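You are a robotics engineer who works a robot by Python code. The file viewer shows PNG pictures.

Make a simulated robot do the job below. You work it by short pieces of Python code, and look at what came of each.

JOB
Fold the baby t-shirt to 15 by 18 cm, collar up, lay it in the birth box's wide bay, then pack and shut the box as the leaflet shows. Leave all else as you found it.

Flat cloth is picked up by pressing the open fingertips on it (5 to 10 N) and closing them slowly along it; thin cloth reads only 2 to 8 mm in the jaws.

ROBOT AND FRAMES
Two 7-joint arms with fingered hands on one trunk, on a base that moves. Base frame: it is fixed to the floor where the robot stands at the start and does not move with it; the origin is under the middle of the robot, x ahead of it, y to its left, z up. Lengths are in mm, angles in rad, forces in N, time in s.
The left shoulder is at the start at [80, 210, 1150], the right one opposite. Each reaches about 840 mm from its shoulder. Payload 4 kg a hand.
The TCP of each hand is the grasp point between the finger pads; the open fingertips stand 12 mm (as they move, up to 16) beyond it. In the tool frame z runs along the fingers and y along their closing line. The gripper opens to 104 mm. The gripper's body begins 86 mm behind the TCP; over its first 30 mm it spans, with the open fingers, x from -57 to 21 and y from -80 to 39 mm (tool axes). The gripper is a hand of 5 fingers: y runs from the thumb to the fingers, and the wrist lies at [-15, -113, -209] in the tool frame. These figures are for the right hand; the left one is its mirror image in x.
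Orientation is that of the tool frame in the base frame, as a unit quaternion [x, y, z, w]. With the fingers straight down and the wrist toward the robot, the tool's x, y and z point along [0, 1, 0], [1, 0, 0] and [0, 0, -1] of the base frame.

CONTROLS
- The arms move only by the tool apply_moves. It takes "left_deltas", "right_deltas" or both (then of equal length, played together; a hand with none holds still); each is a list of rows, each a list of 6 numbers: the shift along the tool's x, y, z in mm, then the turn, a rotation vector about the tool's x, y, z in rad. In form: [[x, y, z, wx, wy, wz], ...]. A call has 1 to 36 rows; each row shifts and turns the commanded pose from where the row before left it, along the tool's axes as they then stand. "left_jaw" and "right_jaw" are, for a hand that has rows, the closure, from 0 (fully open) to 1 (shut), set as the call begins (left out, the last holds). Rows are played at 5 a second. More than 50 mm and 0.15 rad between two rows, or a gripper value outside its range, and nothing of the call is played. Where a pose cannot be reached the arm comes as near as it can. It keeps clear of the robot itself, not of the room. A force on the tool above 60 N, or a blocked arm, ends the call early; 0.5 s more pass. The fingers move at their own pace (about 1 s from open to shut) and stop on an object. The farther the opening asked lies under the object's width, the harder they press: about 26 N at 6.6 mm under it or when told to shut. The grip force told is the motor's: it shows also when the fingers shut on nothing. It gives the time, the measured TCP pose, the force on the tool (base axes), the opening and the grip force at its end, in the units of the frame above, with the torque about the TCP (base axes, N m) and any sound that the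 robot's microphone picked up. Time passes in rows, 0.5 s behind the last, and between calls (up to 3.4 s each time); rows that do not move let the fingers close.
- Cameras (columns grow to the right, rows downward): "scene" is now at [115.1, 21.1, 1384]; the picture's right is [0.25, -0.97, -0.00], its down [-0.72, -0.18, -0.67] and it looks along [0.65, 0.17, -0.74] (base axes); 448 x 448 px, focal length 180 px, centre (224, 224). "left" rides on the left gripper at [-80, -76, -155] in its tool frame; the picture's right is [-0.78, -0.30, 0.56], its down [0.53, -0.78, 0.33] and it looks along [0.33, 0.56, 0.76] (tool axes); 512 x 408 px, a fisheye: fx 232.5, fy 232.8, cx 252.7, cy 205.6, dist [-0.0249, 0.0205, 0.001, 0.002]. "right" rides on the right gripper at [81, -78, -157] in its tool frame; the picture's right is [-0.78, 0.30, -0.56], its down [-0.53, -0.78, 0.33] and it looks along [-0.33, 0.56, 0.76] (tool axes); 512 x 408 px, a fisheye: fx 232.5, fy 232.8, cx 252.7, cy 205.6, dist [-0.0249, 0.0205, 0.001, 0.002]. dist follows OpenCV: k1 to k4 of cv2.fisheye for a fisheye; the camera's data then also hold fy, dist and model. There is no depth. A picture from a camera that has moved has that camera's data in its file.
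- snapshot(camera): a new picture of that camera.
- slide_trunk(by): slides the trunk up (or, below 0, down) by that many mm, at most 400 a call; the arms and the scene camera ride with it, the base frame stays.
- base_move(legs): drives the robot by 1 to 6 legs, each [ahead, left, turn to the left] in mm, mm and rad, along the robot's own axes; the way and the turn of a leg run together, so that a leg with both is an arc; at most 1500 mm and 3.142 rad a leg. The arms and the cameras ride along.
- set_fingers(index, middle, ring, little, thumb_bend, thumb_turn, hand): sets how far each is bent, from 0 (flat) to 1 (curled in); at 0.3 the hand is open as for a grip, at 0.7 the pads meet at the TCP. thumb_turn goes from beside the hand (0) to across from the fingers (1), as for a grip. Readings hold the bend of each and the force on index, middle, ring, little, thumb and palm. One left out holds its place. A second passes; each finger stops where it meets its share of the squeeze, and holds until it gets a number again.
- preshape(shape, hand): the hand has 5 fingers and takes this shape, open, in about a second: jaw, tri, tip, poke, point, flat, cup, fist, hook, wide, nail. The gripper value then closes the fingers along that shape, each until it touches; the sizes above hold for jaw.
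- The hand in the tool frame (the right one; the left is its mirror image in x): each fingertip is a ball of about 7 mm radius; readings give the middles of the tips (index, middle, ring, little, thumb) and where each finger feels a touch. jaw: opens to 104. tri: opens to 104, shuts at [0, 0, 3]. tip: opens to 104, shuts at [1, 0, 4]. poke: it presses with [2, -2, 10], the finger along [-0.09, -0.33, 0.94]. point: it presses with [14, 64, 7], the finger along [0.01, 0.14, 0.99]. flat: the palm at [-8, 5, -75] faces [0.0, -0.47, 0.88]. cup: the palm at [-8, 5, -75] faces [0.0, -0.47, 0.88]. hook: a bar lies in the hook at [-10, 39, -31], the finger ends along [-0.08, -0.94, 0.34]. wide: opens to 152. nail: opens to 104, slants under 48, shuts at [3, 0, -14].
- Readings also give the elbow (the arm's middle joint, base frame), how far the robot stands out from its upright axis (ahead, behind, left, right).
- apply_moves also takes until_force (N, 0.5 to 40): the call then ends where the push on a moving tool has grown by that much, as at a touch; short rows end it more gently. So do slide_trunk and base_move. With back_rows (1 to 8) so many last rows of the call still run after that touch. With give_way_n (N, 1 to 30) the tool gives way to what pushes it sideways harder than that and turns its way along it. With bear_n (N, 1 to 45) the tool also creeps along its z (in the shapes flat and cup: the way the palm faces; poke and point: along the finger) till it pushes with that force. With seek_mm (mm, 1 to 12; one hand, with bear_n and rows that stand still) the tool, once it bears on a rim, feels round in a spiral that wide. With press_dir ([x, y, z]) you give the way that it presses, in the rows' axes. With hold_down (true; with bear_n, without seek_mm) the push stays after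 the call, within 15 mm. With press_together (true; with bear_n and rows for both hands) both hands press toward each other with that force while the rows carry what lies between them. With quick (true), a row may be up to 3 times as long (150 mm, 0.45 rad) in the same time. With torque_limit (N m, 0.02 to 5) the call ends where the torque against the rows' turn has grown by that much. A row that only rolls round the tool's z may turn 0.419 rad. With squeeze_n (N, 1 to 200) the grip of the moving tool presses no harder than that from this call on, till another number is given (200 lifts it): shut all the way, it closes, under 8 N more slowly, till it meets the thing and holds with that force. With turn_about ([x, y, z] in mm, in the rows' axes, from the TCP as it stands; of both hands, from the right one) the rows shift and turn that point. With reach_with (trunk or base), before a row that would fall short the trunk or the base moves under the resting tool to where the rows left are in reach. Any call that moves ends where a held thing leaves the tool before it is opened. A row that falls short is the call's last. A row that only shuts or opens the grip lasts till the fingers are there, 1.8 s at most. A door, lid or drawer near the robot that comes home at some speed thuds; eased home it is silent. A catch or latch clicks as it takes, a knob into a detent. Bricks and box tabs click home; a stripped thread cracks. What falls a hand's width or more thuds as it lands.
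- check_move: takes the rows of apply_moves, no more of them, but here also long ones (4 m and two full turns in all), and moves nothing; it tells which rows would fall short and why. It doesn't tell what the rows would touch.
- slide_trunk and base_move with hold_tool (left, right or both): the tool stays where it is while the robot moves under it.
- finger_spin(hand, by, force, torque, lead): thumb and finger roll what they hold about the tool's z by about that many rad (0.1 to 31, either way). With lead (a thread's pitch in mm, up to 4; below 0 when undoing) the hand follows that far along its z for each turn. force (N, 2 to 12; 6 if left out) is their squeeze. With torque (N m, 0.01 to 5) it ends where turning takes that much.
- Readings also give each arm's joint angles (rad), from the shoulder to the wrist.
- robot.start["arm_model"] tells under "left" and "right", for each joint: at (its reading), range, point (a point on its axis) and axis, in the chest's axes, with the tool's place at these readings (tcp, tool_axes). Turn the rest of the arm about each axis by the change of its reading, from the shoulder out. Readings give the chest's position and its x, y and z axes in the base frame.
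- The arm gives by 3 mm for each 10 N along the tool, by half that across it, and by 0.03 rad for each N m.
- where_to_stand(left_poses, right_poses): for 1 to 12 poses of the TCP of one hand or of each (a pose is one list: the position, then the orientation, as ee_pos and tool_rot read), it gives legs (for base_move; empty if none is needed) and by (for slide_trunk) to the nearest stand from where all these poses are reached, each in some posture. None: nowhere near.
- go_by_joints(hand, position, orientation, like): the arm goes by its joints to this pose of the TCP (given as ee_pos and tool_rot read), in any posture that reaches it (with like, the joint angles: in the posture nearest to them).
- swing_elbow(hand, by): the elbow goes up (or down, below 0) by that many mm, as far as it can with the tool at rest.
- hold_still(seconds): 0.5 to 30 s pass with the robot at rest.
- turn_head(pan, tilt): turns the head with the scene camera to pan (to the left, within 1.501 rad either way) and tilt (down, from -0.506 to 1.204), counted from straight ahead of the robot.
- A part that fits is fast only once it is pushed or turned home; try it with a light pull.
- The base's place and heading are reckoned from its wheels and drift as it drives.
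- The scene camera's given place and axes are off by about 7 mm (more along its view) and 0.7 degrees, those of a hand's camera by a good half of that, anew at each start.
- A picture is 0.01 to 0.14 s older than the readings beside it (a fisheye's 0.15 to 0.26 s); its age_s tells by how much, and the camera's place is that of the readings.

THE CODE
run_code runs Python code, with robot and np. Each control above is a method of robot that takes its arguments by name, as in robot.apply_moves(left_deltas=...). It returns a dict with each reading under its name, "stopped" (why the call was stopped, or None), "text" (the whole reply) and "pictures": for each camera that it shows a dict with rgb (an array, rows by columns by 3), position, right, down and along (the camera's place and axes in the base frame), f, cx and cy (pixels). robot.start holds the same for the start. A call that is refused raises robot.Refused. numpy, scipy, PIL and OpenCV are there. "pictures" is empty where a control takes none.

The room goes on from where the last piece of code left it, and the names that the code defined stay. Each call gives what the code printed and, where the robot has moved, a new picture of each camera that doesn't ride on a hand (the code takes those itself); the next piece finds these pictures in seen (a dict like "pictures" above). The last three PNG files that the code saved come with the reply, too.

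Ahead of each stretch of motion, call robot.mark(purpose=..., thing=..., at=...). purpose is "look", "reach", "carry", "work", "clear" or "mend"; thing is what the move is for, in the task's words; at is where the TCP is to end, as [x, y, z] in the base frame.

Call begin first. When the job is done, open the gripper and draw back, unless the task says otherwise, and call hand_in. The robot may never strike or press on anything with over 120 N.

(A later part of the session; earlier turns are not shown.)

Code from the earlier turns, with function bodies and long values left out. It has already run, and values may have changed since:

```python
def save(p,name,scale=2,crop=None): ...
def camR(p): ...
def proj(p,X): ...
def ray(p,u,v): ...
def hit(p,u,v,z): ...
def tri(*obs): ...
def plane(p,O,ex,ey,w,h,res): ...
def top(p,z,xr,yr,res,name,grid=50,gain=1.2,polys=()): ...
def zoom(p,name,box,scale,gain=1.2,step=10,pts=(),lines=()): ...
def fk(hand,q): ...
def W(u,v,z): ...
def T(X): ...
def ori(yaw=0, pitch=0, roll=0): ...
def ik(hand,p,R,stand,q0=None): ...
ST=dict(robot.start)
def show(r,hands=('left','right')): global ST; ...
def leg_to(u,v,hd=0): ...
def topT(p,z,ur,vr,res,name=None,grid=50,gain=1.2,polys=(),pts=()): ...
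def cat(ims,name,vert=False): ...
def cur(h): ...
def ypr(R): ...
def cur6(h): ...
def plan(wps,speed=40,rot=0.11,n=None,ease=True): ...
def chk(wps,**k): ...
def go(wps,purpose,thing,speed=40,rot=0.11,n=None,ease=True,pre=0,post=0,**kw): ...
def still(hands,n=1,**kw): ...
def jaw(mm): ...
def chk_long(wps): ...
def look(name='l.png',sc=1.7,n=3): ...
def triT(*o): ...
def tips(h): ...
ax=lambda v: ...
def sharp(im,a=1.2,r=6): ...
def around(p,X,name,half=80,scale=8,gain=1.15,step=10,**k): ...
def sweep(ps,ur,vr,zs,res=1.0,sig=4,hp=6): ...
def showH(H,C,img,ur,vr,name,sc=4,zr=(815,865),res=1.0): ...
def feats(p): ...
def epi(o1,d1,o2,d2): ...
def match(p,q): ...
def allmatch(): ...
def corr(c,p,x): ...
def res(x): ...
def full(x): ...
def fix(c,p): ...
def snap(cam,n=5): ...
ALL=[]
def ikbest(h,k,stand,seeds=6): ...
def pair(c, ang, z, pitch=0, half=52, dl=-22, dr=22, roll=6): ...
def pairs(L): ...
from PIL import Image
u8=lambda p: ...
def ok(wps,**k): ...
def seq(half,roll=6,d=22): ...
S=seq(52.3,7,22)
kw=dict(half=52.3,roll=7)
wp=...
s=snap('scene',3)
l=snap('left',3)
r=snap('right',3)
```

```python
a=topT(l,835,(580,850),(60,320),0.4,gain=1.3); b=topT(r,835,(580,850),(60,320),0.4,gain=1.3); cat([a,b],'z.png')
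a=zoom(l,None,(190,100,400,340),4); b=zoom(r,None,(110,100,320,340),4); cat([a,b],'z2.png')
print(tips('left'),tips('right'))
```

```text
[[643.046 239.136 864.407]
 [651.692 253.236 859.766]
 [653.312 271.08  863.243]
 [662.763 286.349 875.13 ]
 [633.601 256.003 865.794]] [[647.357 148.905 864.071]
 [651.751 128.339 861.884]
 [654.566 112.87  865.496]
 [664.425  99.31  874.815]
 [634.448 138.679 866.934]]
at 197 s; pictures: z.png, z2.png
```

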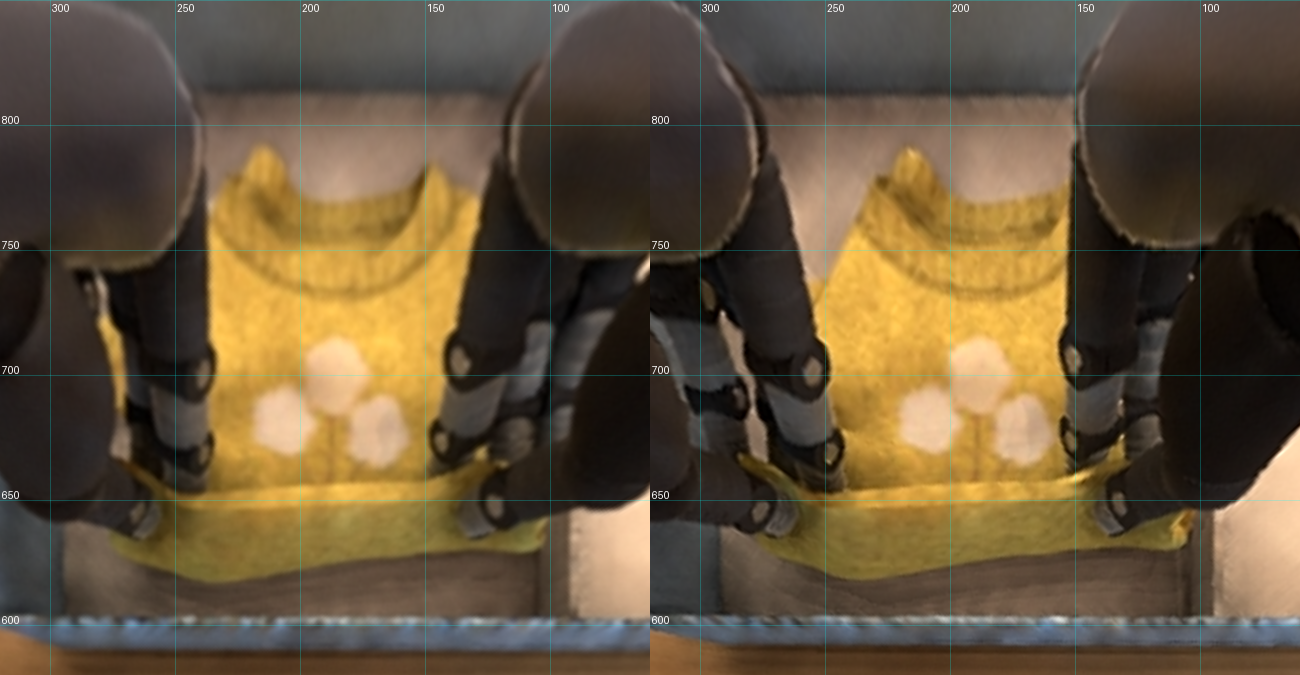

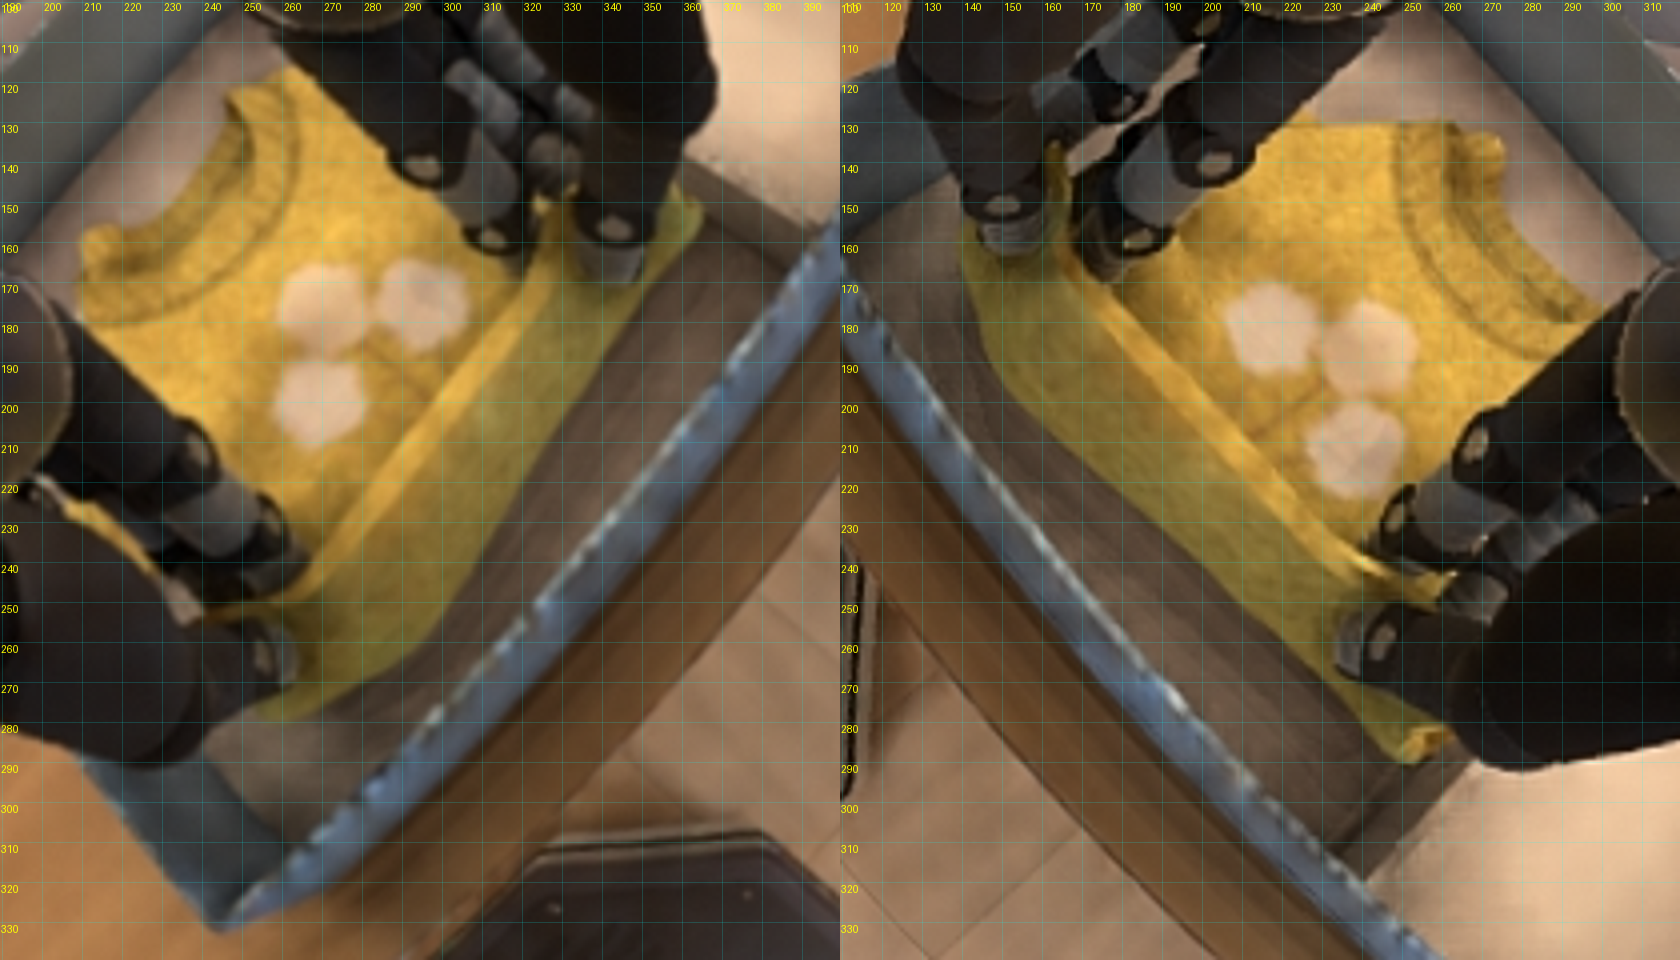

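```python
print('Lthumb mark',triT((l,253,264),(r,150.5,150)))
print('Rthumb mark',triT((l,343,156),(r,245,260)))
print('right low corner',triT((l,364,152),(r,257,283)))
print('collar L tip',triT((l,210,158),(r,273,135)))
print('flower top',triT((l,268,175),(r,241,186)), 'flower L',triT((l,269,200),(r,217,181)),'flower R',triT((l,294,176),(r,238,211)))
print('near wall inner rim', T(hit(l,330,243,879)).round(1), T(hit(r,175,255,879)).round(1))
print(ST['left_bend'],ST['right_bend'])
```

```text
Lthumb mark (array([629.5, 255. , 879.4]), [0.3, 0.3])
Rthumb mark (array([626. , 144.5, 892.4]), [0.7, 0.8])
right low corner (array([624.7, 120.9, 871.5]), [4.5, 4.9])
collar L tip (array([780.2, 215. , 844.1]), [1.2, 1.2])
flower top (array([688. , 188.8, 856.1]), [1.2, 1.3]) flower L (array([674.6, 207.3, 848. ]), [0.2, 0.2]) flower R (array([671.5, 172.5, 846.7]), [0.2, 0.3])
near wall inner rim [594.  201.7 879. ] [594.4 179.1 879. ]
[0.7, 0.68, 0.72, 0.72, 0.66, 1.0] [0.67, 0.71, 0.72, 0.72, 0.69, 1.0]
at 197 s; pictures: none, as the robot has not moved
```

```python
kw=dict(half=52.3,roll=7)
wp=pairs([pair((636,191),0,858,-13,**kw)])
if ok(wp,speed=8,rot=.06):
    go(wp,'carry','baby t-shirt',speed=8,rot=.06,until_force=8)
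    robot.mark(purpose='clear',thing='baby t-shirt',at=W(*cur6('left')[:3]).round(1).tolist())
    still(('left','right'),2,left_jaw=jaw(15),right_jaw=jaw(15))
l=snap('left',3); r=snap('right',3)
a=zoom(l,None,(190,100,400,340),4); b=zoom(r,None,(110,100,320,340),4); cat([a,b],'z2.png')
print(tips('left'),tips('right'))
```

```text
4 rows: ok
t 198.8 stopped: None base [219.5, 517.3, 0.189] chest z 1199.1
  left uvz [637.4 243.4 859.3] F [0.9, -3.6, 0.3] gap 0.2 grip 25.7 ff [0.0, 0.1, 0.0, 0.0, 0.1, 0.0] elb [563. 586. 980.]
  right uvz [635.  137.7 861. ] F [-0.3, 3.3, -0.1] gap 0.0 grip 25.9 ff [0.1, 0.0, 0.0, 0.0, 0.1, 0.0] elb [399. 219. 902.]
  # left joints allow a turn about the tool's z of: [2.269, -1.396]
  # right joints allow a turn about the tool's z of: [1.396, -3.142]
    left ypr [-22.4 -13.2  -7.3] q [-0.59  0.8  -0.84  1.33  0.29 -1.56  1.05]
    right ypr [ 22.3 -13.    6.8] q [ 1.21  0.21 -0.49  1.98  0.57 -1.98 -0.76]
t 201.1 stopped: None base [219.5, 517.3, 0.189] chest z 1199.0
  left uvz [636.2 245.2 858.4] F [0.1, 1.0, 1.0] gap 13.4 grip 1.3 ff [0.0, 0.0, 0.0, 0.0, 0.1, 0.1] elb [563. 588. 981.]
  right uvz [634.7 138.9 858.9] F [-0.4, 0.3, -0.7] gap 11.7 grip 0.7 ff [0.0, 0.0, 0.1, 0.1, 0.0, 0.1] elb [398. 219. 902.]
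  # left joints allow a turn about the tool's z of: [2.269, -1.396]
  # right joints allow a turn about the tool's z of: [1.396, -3.142]
[[646.51  234.742 852.087]
 [651.429 250.25  849.812]
 [654.411 267.267 851.848]
 [666.186 280.107 861.477]
 [627.387 249.295 858.585]] [[644.682 149.788 853.673]
 [649.866 133.248 850.979]
 [652.521 115.762 853.467]
 [662.911 102.281 862.828]
 [623.526 135.526 858.412]]
at 201 s; pictures: scene, z2.png
```

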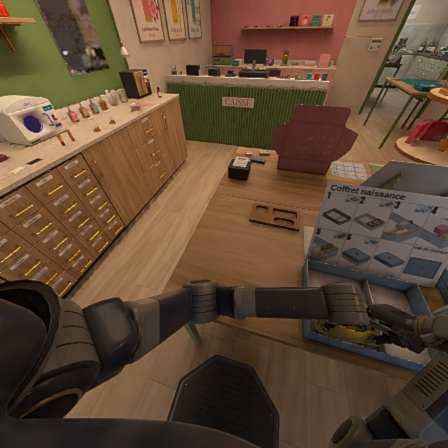

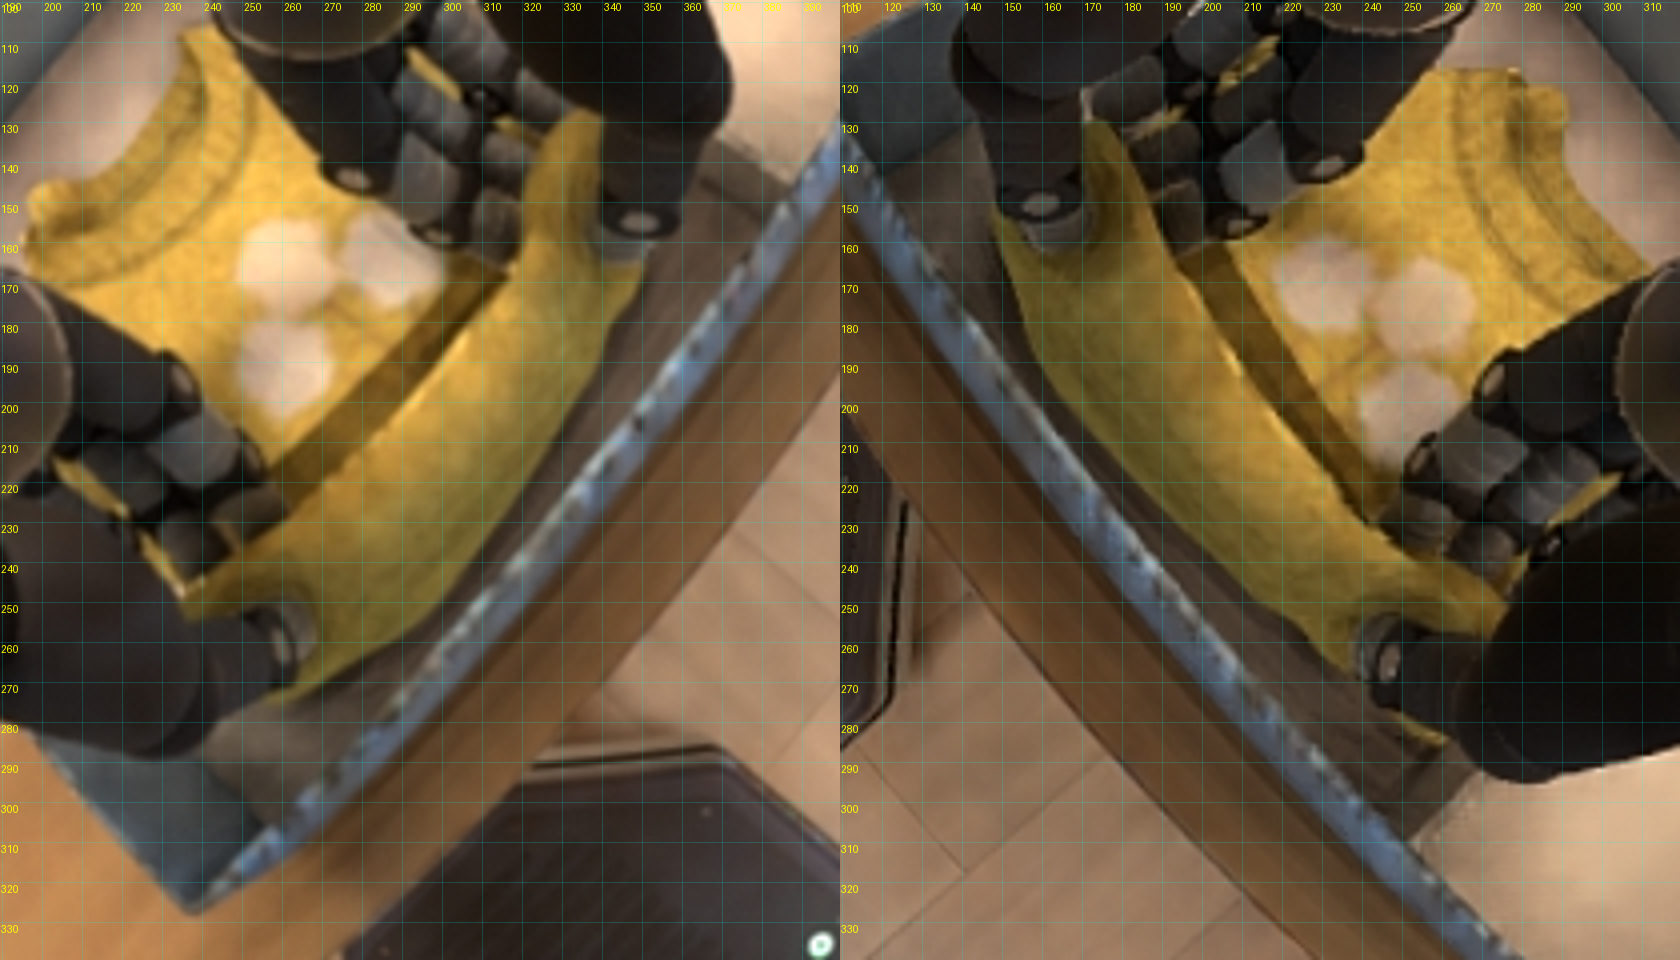

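```python
kw=dict(half=53,roll=7)
wp=pairs([pair((632,192),0,873,-15,**kw),pair((620,192),0,893,-17,**kw),pair((618,192),0,920,-12,half=60,roll=7),pair((650,192),0,965,0,half=85,roll=7)])
if ok(wp,speed=18):
    go(wp,'clear','baby t-shirt',speed=18,post=1)
s=snap('scene',3); l=snap('left',5); r=snap('right',5)
a=topT(l,845,(580,850),(60,320),0.4,gain=1.3); b=topT(r,845,(580,850),(60,320),0.4,gain=1.3); cat([a,b],'z.png')
cat([around(l,(700,192,840),None,half=110,scale=3.6),around(r,(700,192,840),None,half=110,scale=3.6)],'z2.png')
```

```text
9 rows: ok
t 203.7 stopped: None base [219.5, 517.3, 0.189] chest z 1198.8
  left uvz [650.9 276.7 965.4] F [0.2, -0.2, 0.0] gap 13.5 grip 0.0 ff [0.0, 0.0, 0.1, 0.0, 0.1, 0.0] elb [588. 601. 998.]
  right uvz [647.9 107.1 964. ] F [-0.3, -0.5, -0.7] gap 13.7 grip 0.0 ff [0.0, 0.1, 0.0, 0.1, 0.0, 0.1] elb [375. 106. 944.]
  # left joints allow a turn about the tool's z of: [3.665, -2.094]
  # right joints allow a turn about the tool's z of: [2.793, -2.967]
    left ypr [-21.9   0.1  -7. ] q [-0.48  0.87 -0.89  1.67  0.2  -1.77  1.06]
    right ypr [22.1 -0.   7.2] q [ 1.59  0.61 -0.75  2.    1.18 -1.92 -0.48]
at 204 s; pictures: scene, z.png, z2.png
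```

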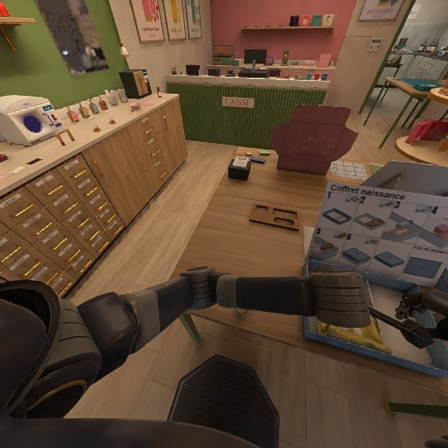

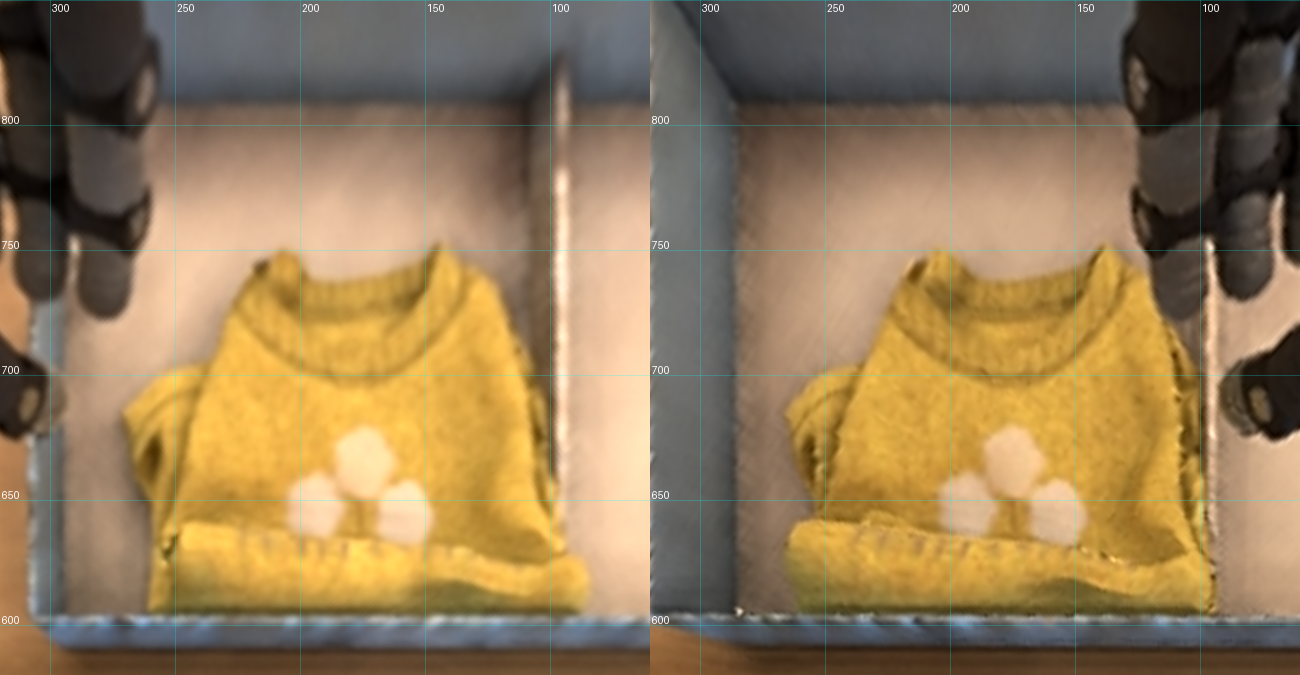

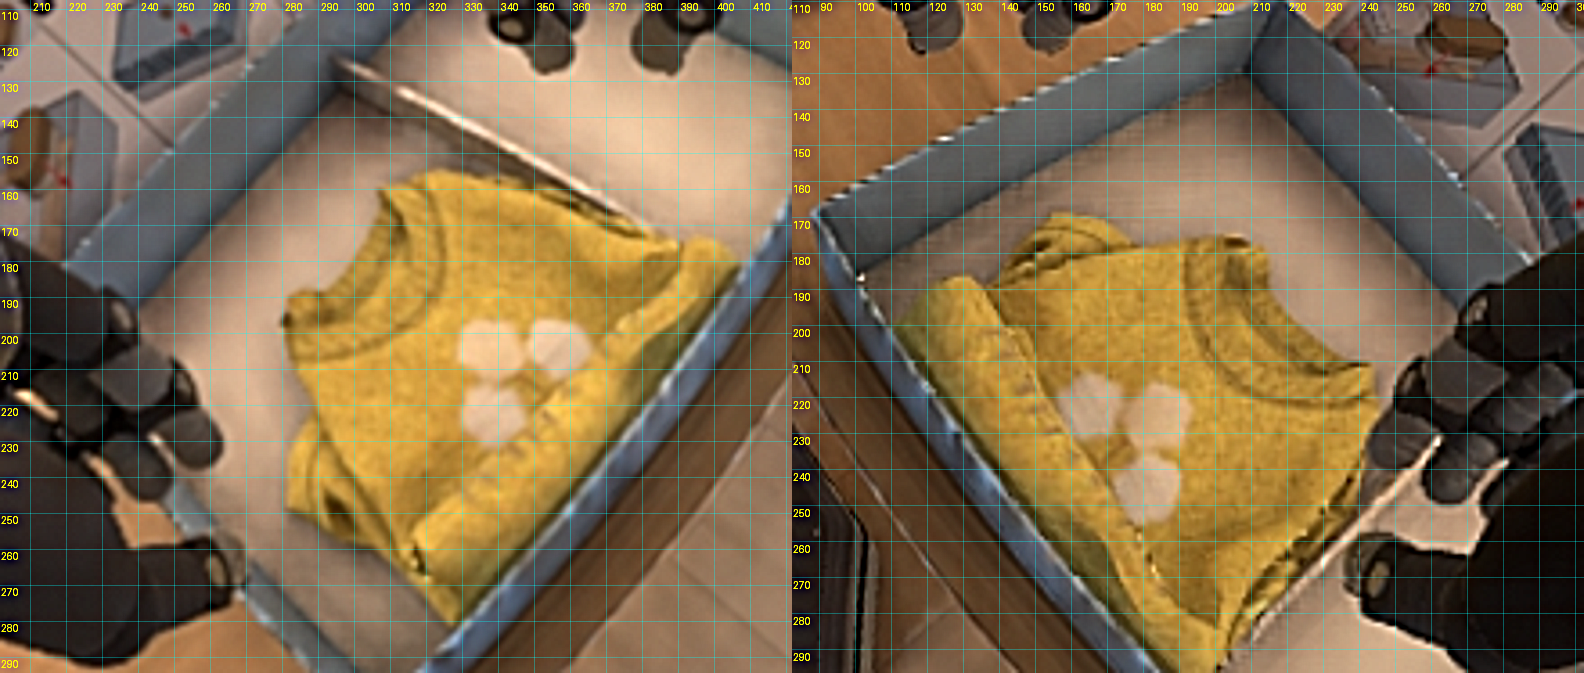

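```python
l1,r1_=l,r
a=around(l,(680,185,845),None,half=75,scale=5.3);b=around(r,(680,185,845),None,half=75,scale=5.3); cat([a,b],'z2.png')
```

```text
at 204 s; pictures: z2.png
```

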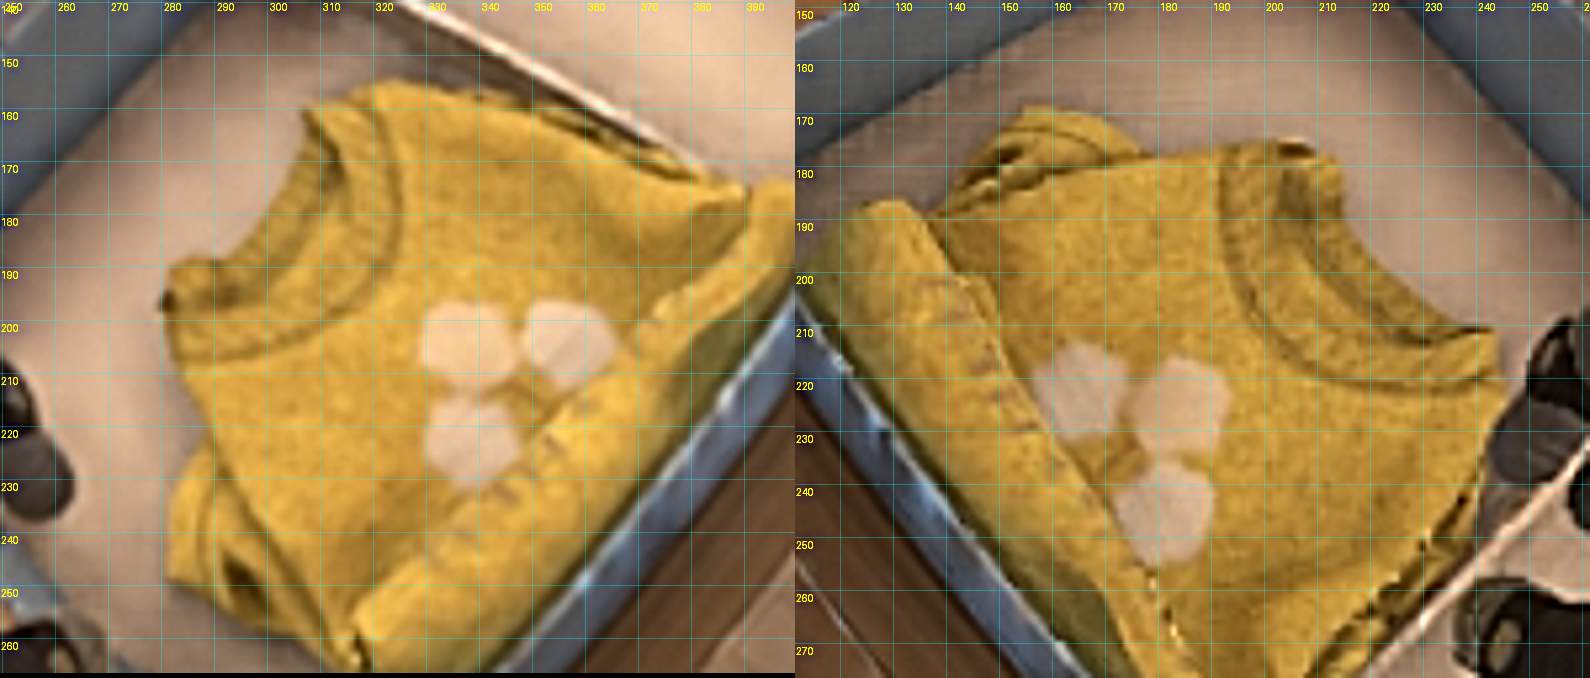

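```python
ur,vr=(590,790),(80,290)
H,C,img=sweep([l,r],ur,vr,np.arange(820,885,1.5),sig=4)
showH(H,C,img*1.2,ur,vr,'z.png',sc=4,zr=(820,880))
for v in (245,215,185,155,125,108):
    print(v,[ (int(H[ur[1]-u,vr[1]-v]) if C[ur[1]-u,vr[1]-v]>.45 else 0) for u in range(605,770,10)])
print(len(ALL))
```

```text
245 [833, 820, 881, 862, 847, 845, 845, 845, 844, 842, 881, 869, 830, 838, 832, 820, 820]
215 [878, 880, 832, 845, 844, 847, 847, 845, 845, 842, 842, 842, 842, 841, 838, 838, 836]
185 [853, 821, 842, 844, 841, 842, 844, 847, 845, 842, 839, 839, 830, 826, 824, 826, 841]
155 [848, 863, 851, 844, 842, 844, 844, 842, 841, 841, 838, 836, 835, 833, 829, 830, 829]
125 [878, 868, 865, 854, 848, 845, 844, 841, 841, 839, 842, 841, 839, 838, 833, 0, 0]
108 [838, 820, 820, 857, 853, 850, 847, 845, 842, 844, 0, 839, 848, 836, 830, 851, 862]
77
at 204 s; pictures: z.png
```

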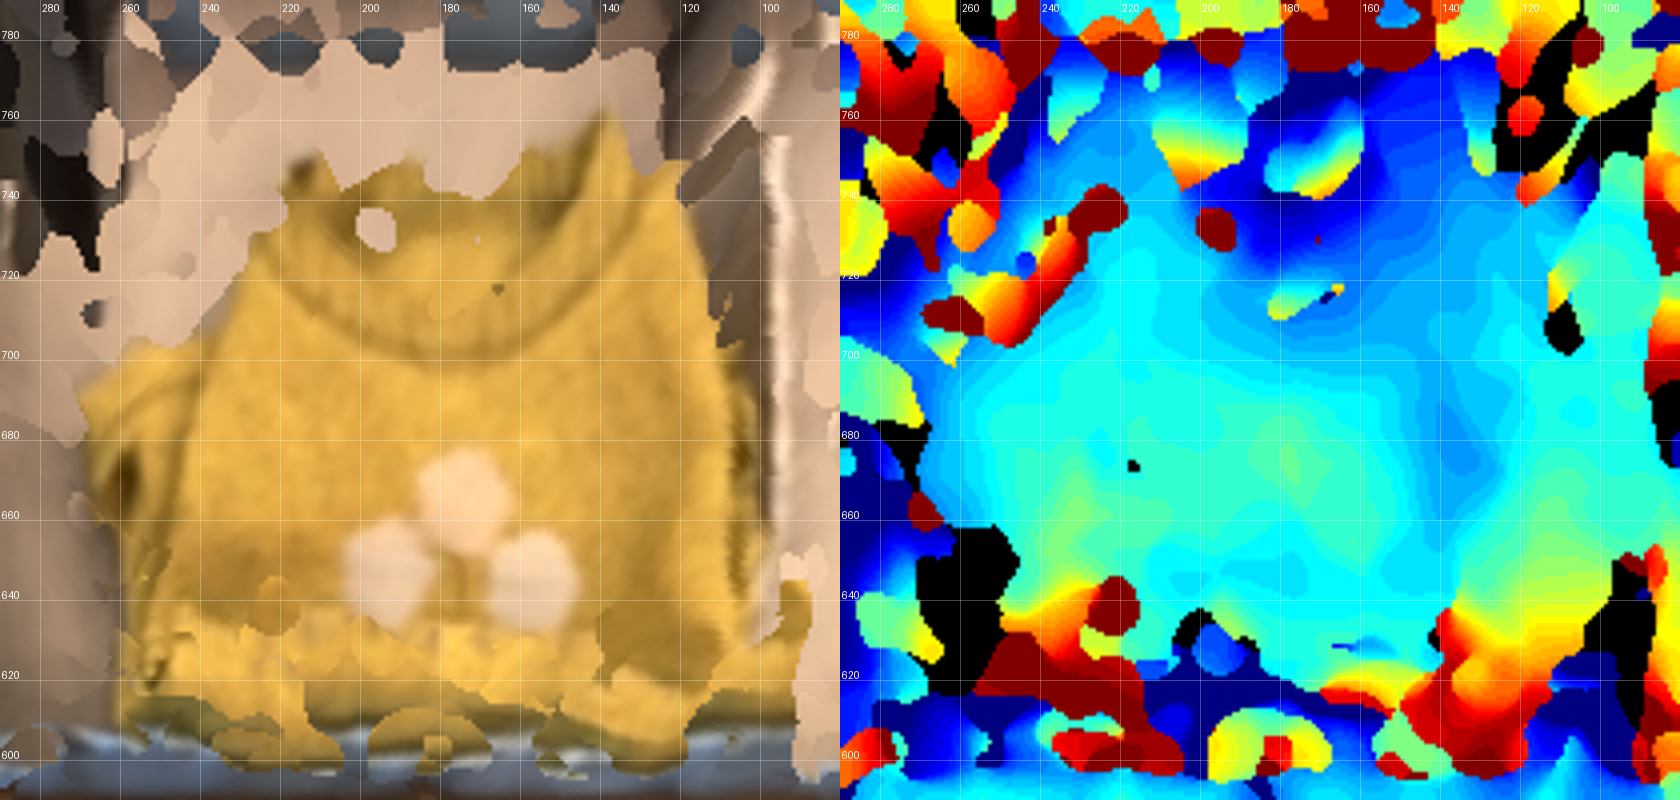

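```python
ims=[]
for z in (865,880,892):
    ims.append(cat([topT(l,z,(580,660),(70,290),0.28,grid=20,gain=1.3),topT(r,z,(580,660),(70,290),0.28,grid=20,gain=1.3)],None) if False else np.hstack([np.asarray(topT(p,z,(575,655),(70,290),0.28,grid=20,gain=1.3)) for p in (l,r)]))
Image.fromarray(np.vstack(ims)).save('z.png')
around(s,(620,190,860),'z2.png',half=45,scale=10)
print(T(l['position']),T(r['position']),T(s['position']))
```

```text
[ 549.624  247.176 1137.791] [ 551.332  135.309 1128.627] [ 419.404  483.205 1430.008]
at 204 s; pictures: z.png, z2.png
```

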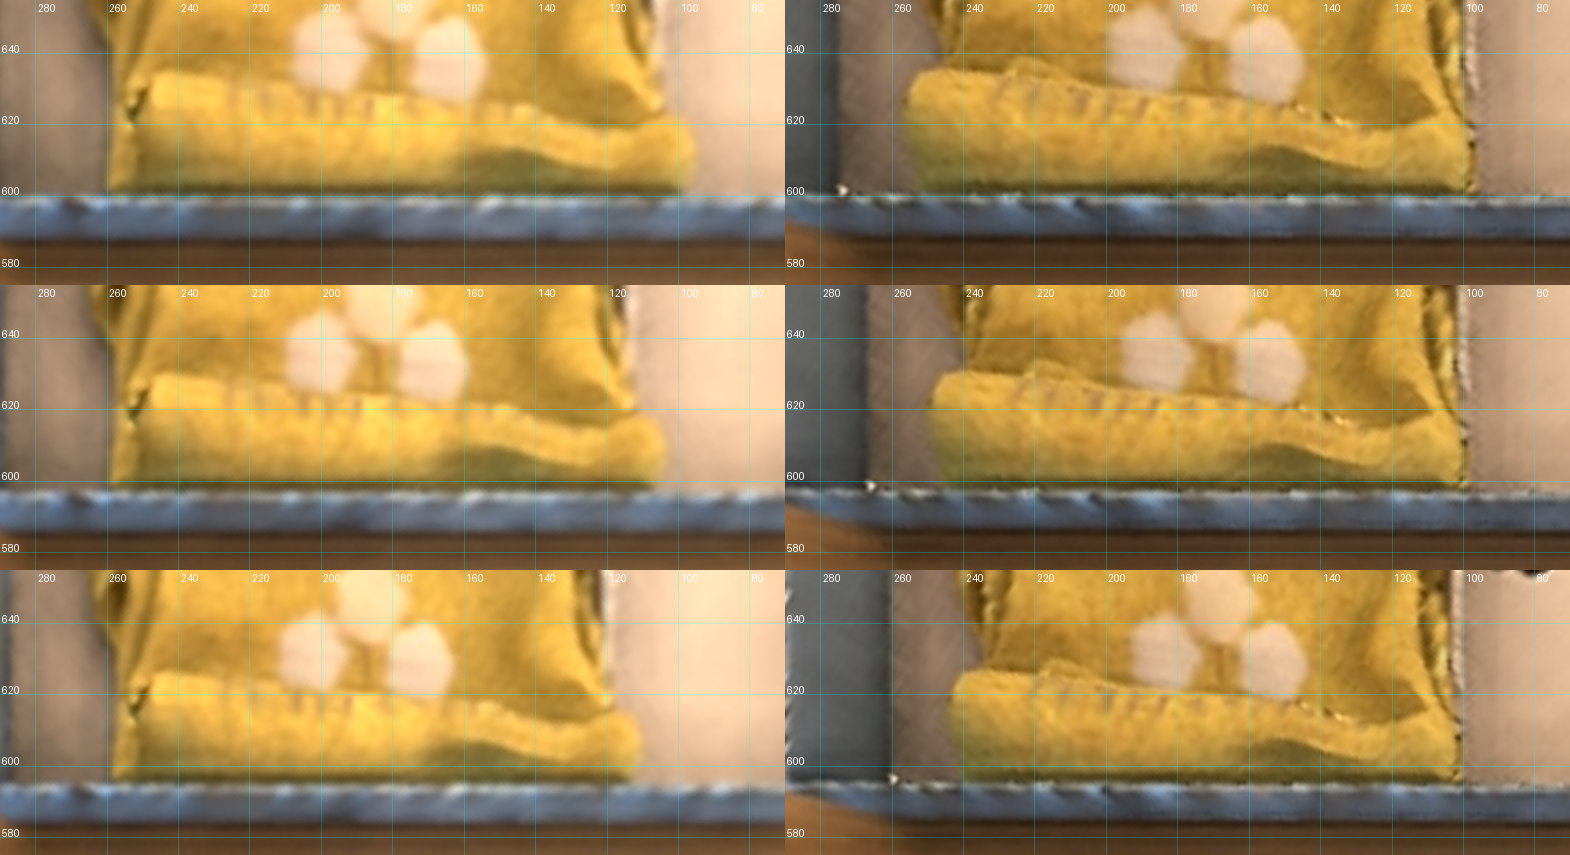

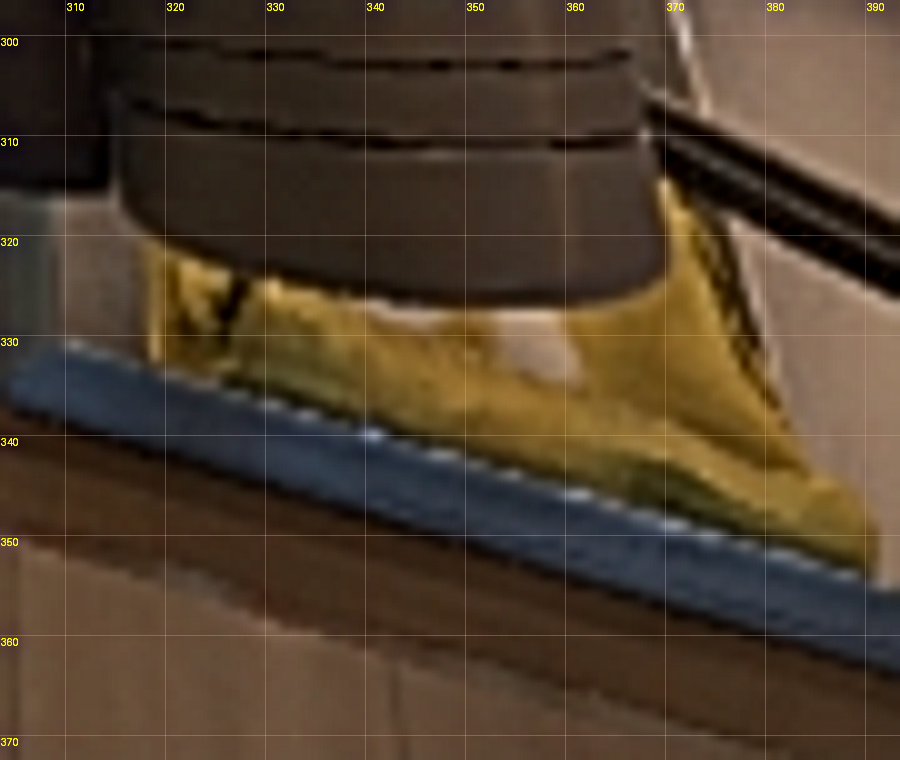

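```python
wp={'right':[[665,150,945,10,0,3],[684,188,895,0,0,0],[686,190,862,0,0,0]],'left':[[645,345,980,-22,0,-5],[640,395,990,-22,0,-3],[640,400,990,-22,0,-3]]}
if ok(wp,speed=28):
    go(wp,'mend','baby t-shirt',speed=28,right_jaw=jaw(62),post=1)
print(tips('right'))
l=snap('left',3); r=snap('right',3)
cat([around(l,(700,192,840),None,half=110,scale=3.6),around(r,(700,192,840),None,half=130,scale=3.0)],'z2.png')
```

```text
8 rows: ok
t 205.6 stopped: None base [219.5, 517.3, 0.189] chest z 1198.6
  right uvz [688.1 190.7 864. ] F [0.1, 0.9, 0.2] gap 62.5 grip 0.1 ff [0.0, 0.0, 0.0, 0.1, 0.1, 0.1] elb [371. 325. 905.]
  left uvz [638.4 401.2 988.7] F [-0.3, 0.8, 0.8] gap 13.5 grip 0.1 ff [0.0, 0.1, 0.1, 0.1, 0.1, 0.0] elb [585. 668. 979.]
  # left joints allow a turn about the tool's z of: [4.189, 0.0]
  # right joints allow a turn about the tool's z of: [1.396, -3.84]
    right ypr [-0.2  0.1  0.1] q [ 1.57 -0.17 -1.02  2.19  0.19 -1.54 -0.52]
    left ypr [-21.7  -0.2  -3.1] q [-0.18  0.78 -0.94  2.08  0.25 -2.01  0.93]
[[725.542 196.575 859.865]
 [726.18  179.673 859.644]
 [726.11  162.168 863.522]
 [728.738 147.642 875.707]
 [649.318 190.453 860.54 ]]
at 206 s; pictures: scene, z2.png
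```

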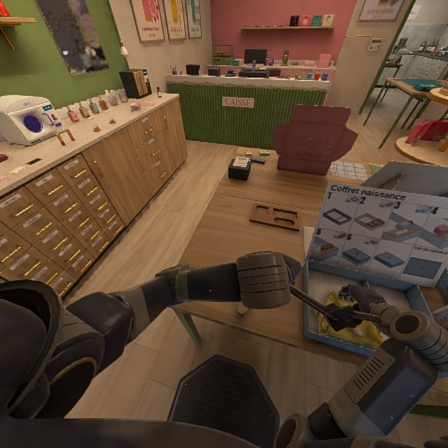

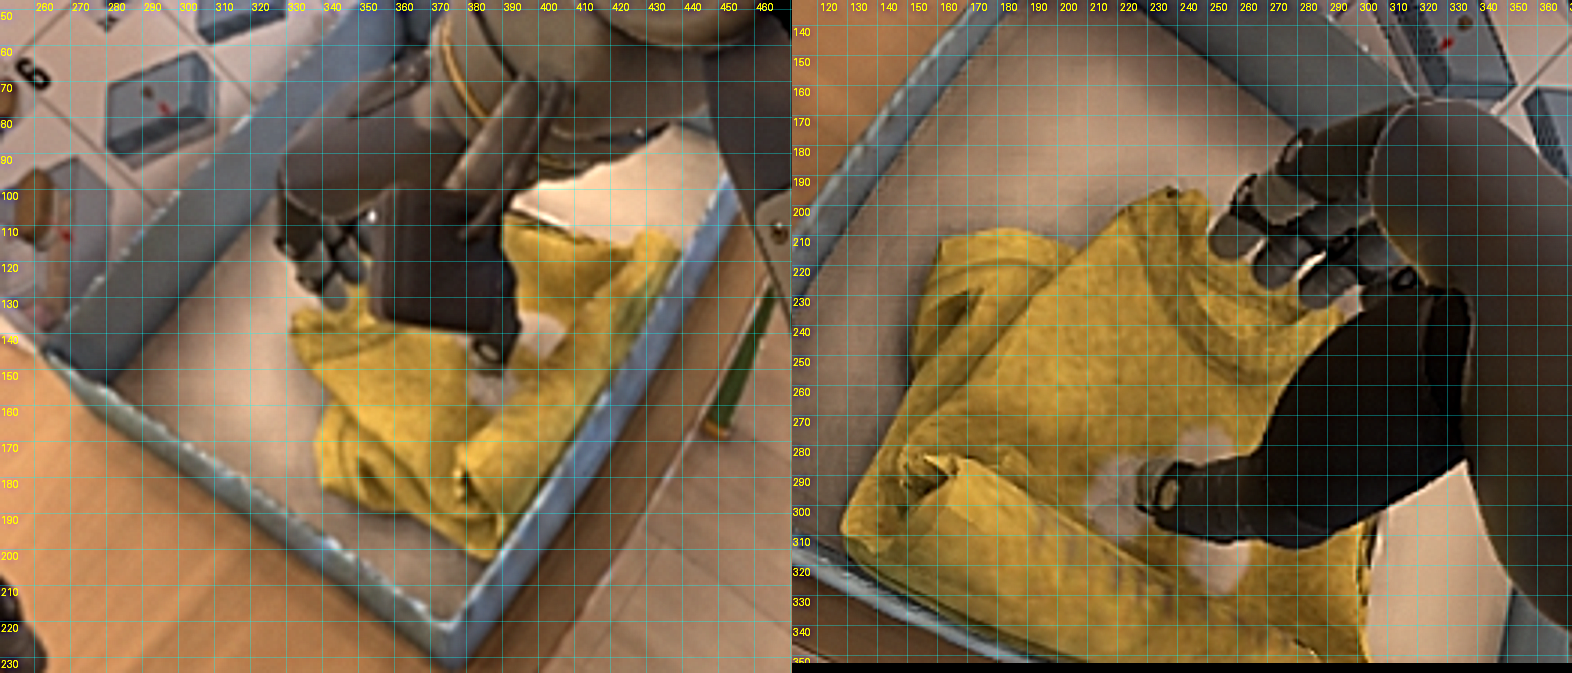

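```python
go({'right':[[683,188,845,0,0,0],[683,188,828,0,0,0]]},'mend','baby t-shirt',speed=7,until_force=2.5)
print(tips('right'))
r=snap('right',3); around(r,(700,192,840),'z2.png',half=130,scale=3.5)
```

```text
t 207.4 stopped: stopped in row 5 (right hand): the force on the tool changed by as much as was asked; the commanded pose now lies on the row's line, as far along as the tool got base [219.5, 517.3, 0.189] chest z 1198.6
  right uvz [683.7 187.7 842.8] F [-0.5, -0.6, 1.6] gap 62.5 grip 0.1 ff [0.0, 0.1, 0.0, 0.0, 0.1, 0.1] elb [373. 351. 911.]
  # right joints allow a turn about the tool's z of: [1.571, -3.84]
  # stopped in row 5 (right hand): the force on the tool changed by as much as was asked; the commanded pose now lies on the row's line, as far along as the tool got
    right ypr [-0.2 -0.   0. ] q [ 1.55 -0.25 -0.92  2.15  0.19 -1.48 -0.64]
[[721.149 193.588 838.6  ]
 [721.787 176.685 838.4  ]
 [721.723 159.185 842.3  ]
 [724.37  144.675 854.5  ]
 [644.926 187.467 839.4  ]]
at 207 s; pictures: scene, z2.png
```

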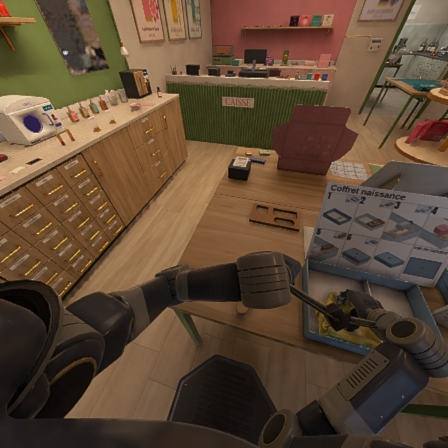

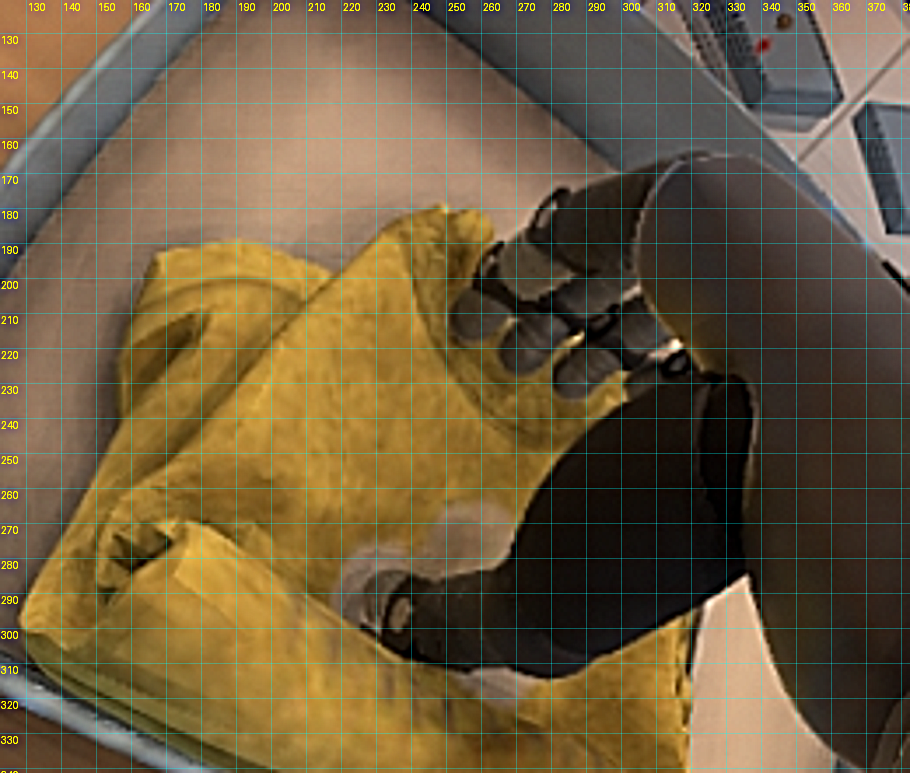

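```python
c=cur6('right')
go({'right':[[c[0]+53,c[1]+15,c[2],0,0,0]]},'mend','baby t-shirt',speed=8,pre=4,post=1,bear_n=3.5)
print(tips('right'))
l=snap('left',3); r=snap('right',3)
cat([around(l,(720,192,840),None,half=110,scale=3.6),around(r,(720,192,840),None,half=140,scale=2.9)],'z2.png')
topT(r,845,(580,850),(60,320),0.4,'z.png',gain=1.3)
```

```text
t 210.7 stopped: None base [219.5, 517.3, 0.189] chest z 1198.6
  right uvz [735.2 202.7 841.7] F [-1.6, -1.5, 3.6] gap 33.1 grip 0.6 ff [0.0, 0.0, 0.0, 0.0, 0.1, 0.1] elb [374. 257. 899.]
  # right joints allow a turn about the tool's z of: [1.396, -3.665]
    right ypr [ 0.3 -0.6 -0.4] q [ 1.45  0.05 -1.15  2.02  0.21 -1.42 -0.25]
[[758.751 208.878 837.915]
 [758.234 191.575 837.928]
 [753.855 174.678 841.879]
 [754.945 160.956 853.753]
 [706.896 201.737 839.302]]
at 211 s; pictures: scene, z2.png, z.png
```

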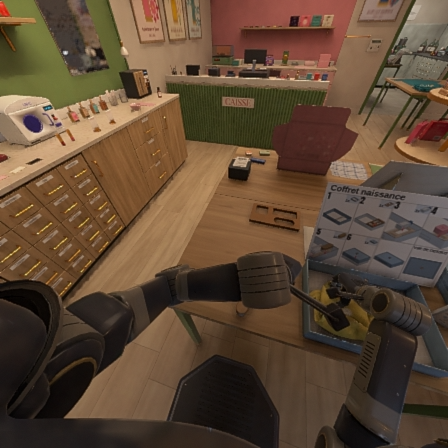

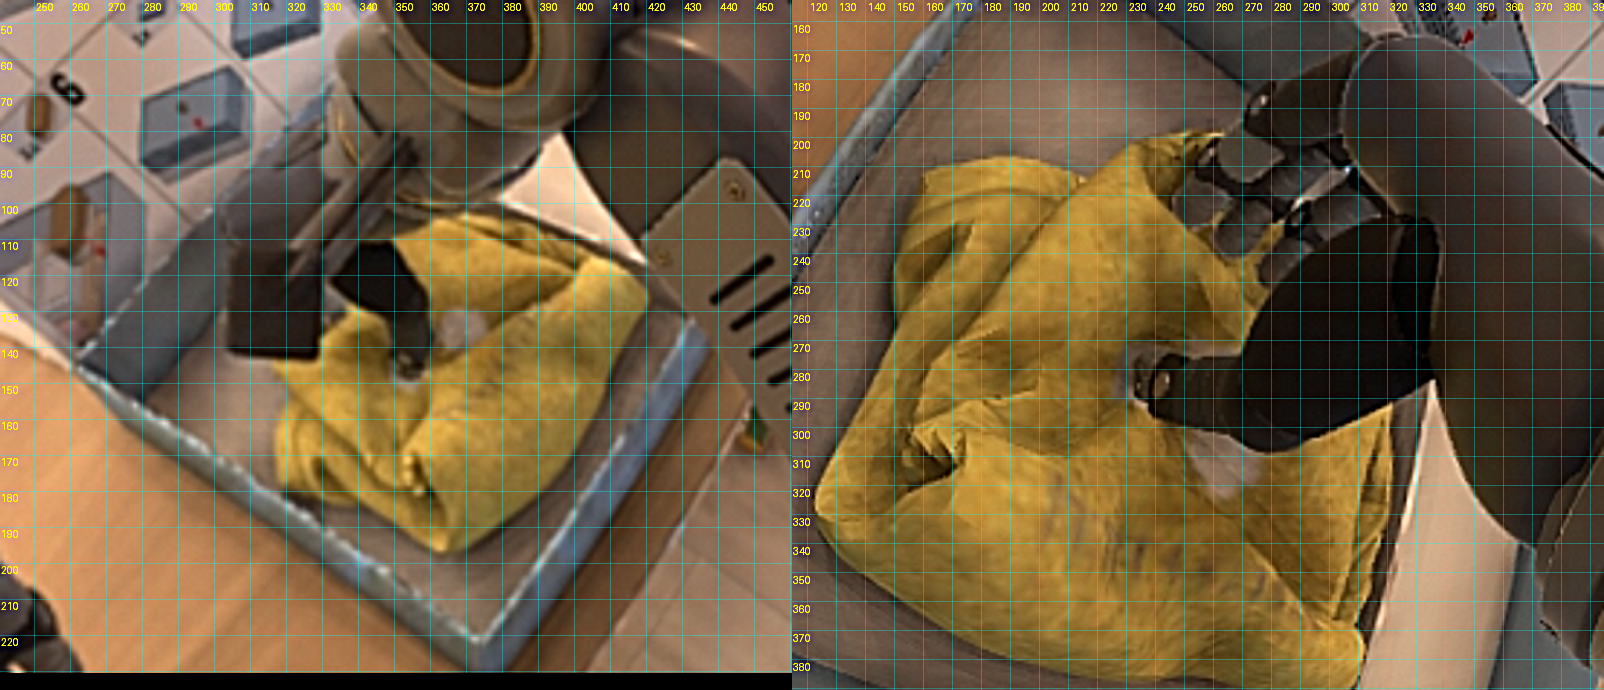

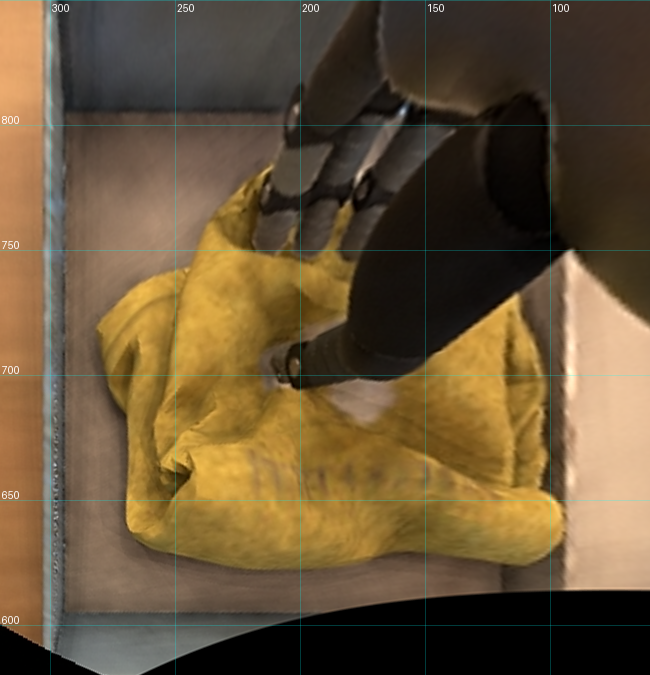

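```python
robot.mark(purpose='mend',thing='baby t-shirt',at=W(*cur6('right')[:3]).round(1).tolist())
still(('right',),4,right_jaw=jaw(68),bear_n=1.5)
print(tips('right'))
l=snap('left',3); r=snap('right',3)
cat([around(l,(720,192,840),None,half=110,scale=3.6),around(r,(720,192,840),None,half=140,scale=2.9)],'z2.png')
topT(r,845,(580,850),(60,320),0.4,'z.png',gain=1.3)
```

```text
t 212.6 stopped: None base [219.5, 517.3, 0.189] chest z 1198.6
  right uvz [735.6 202.5 841.7] F [1.2, -0.2, 1.9] gap 64.7 grip 0.2 ff [0.0, 0.1, 0.0, 0.0, 0.0, 0.1] elb [373. 257. 899.]
  # right joints allow a turn about the tool's z of: [1.396, -3.665]
[[772.957 209.416 837.411]
 [774.019 191.922 837.751]
 [773.695 174.656 842.094]
 [773.988 159.752 853.716]
 [698.387 202.066 838.936]]
at 213 s; pictures: scene, z2.png, z.png
```

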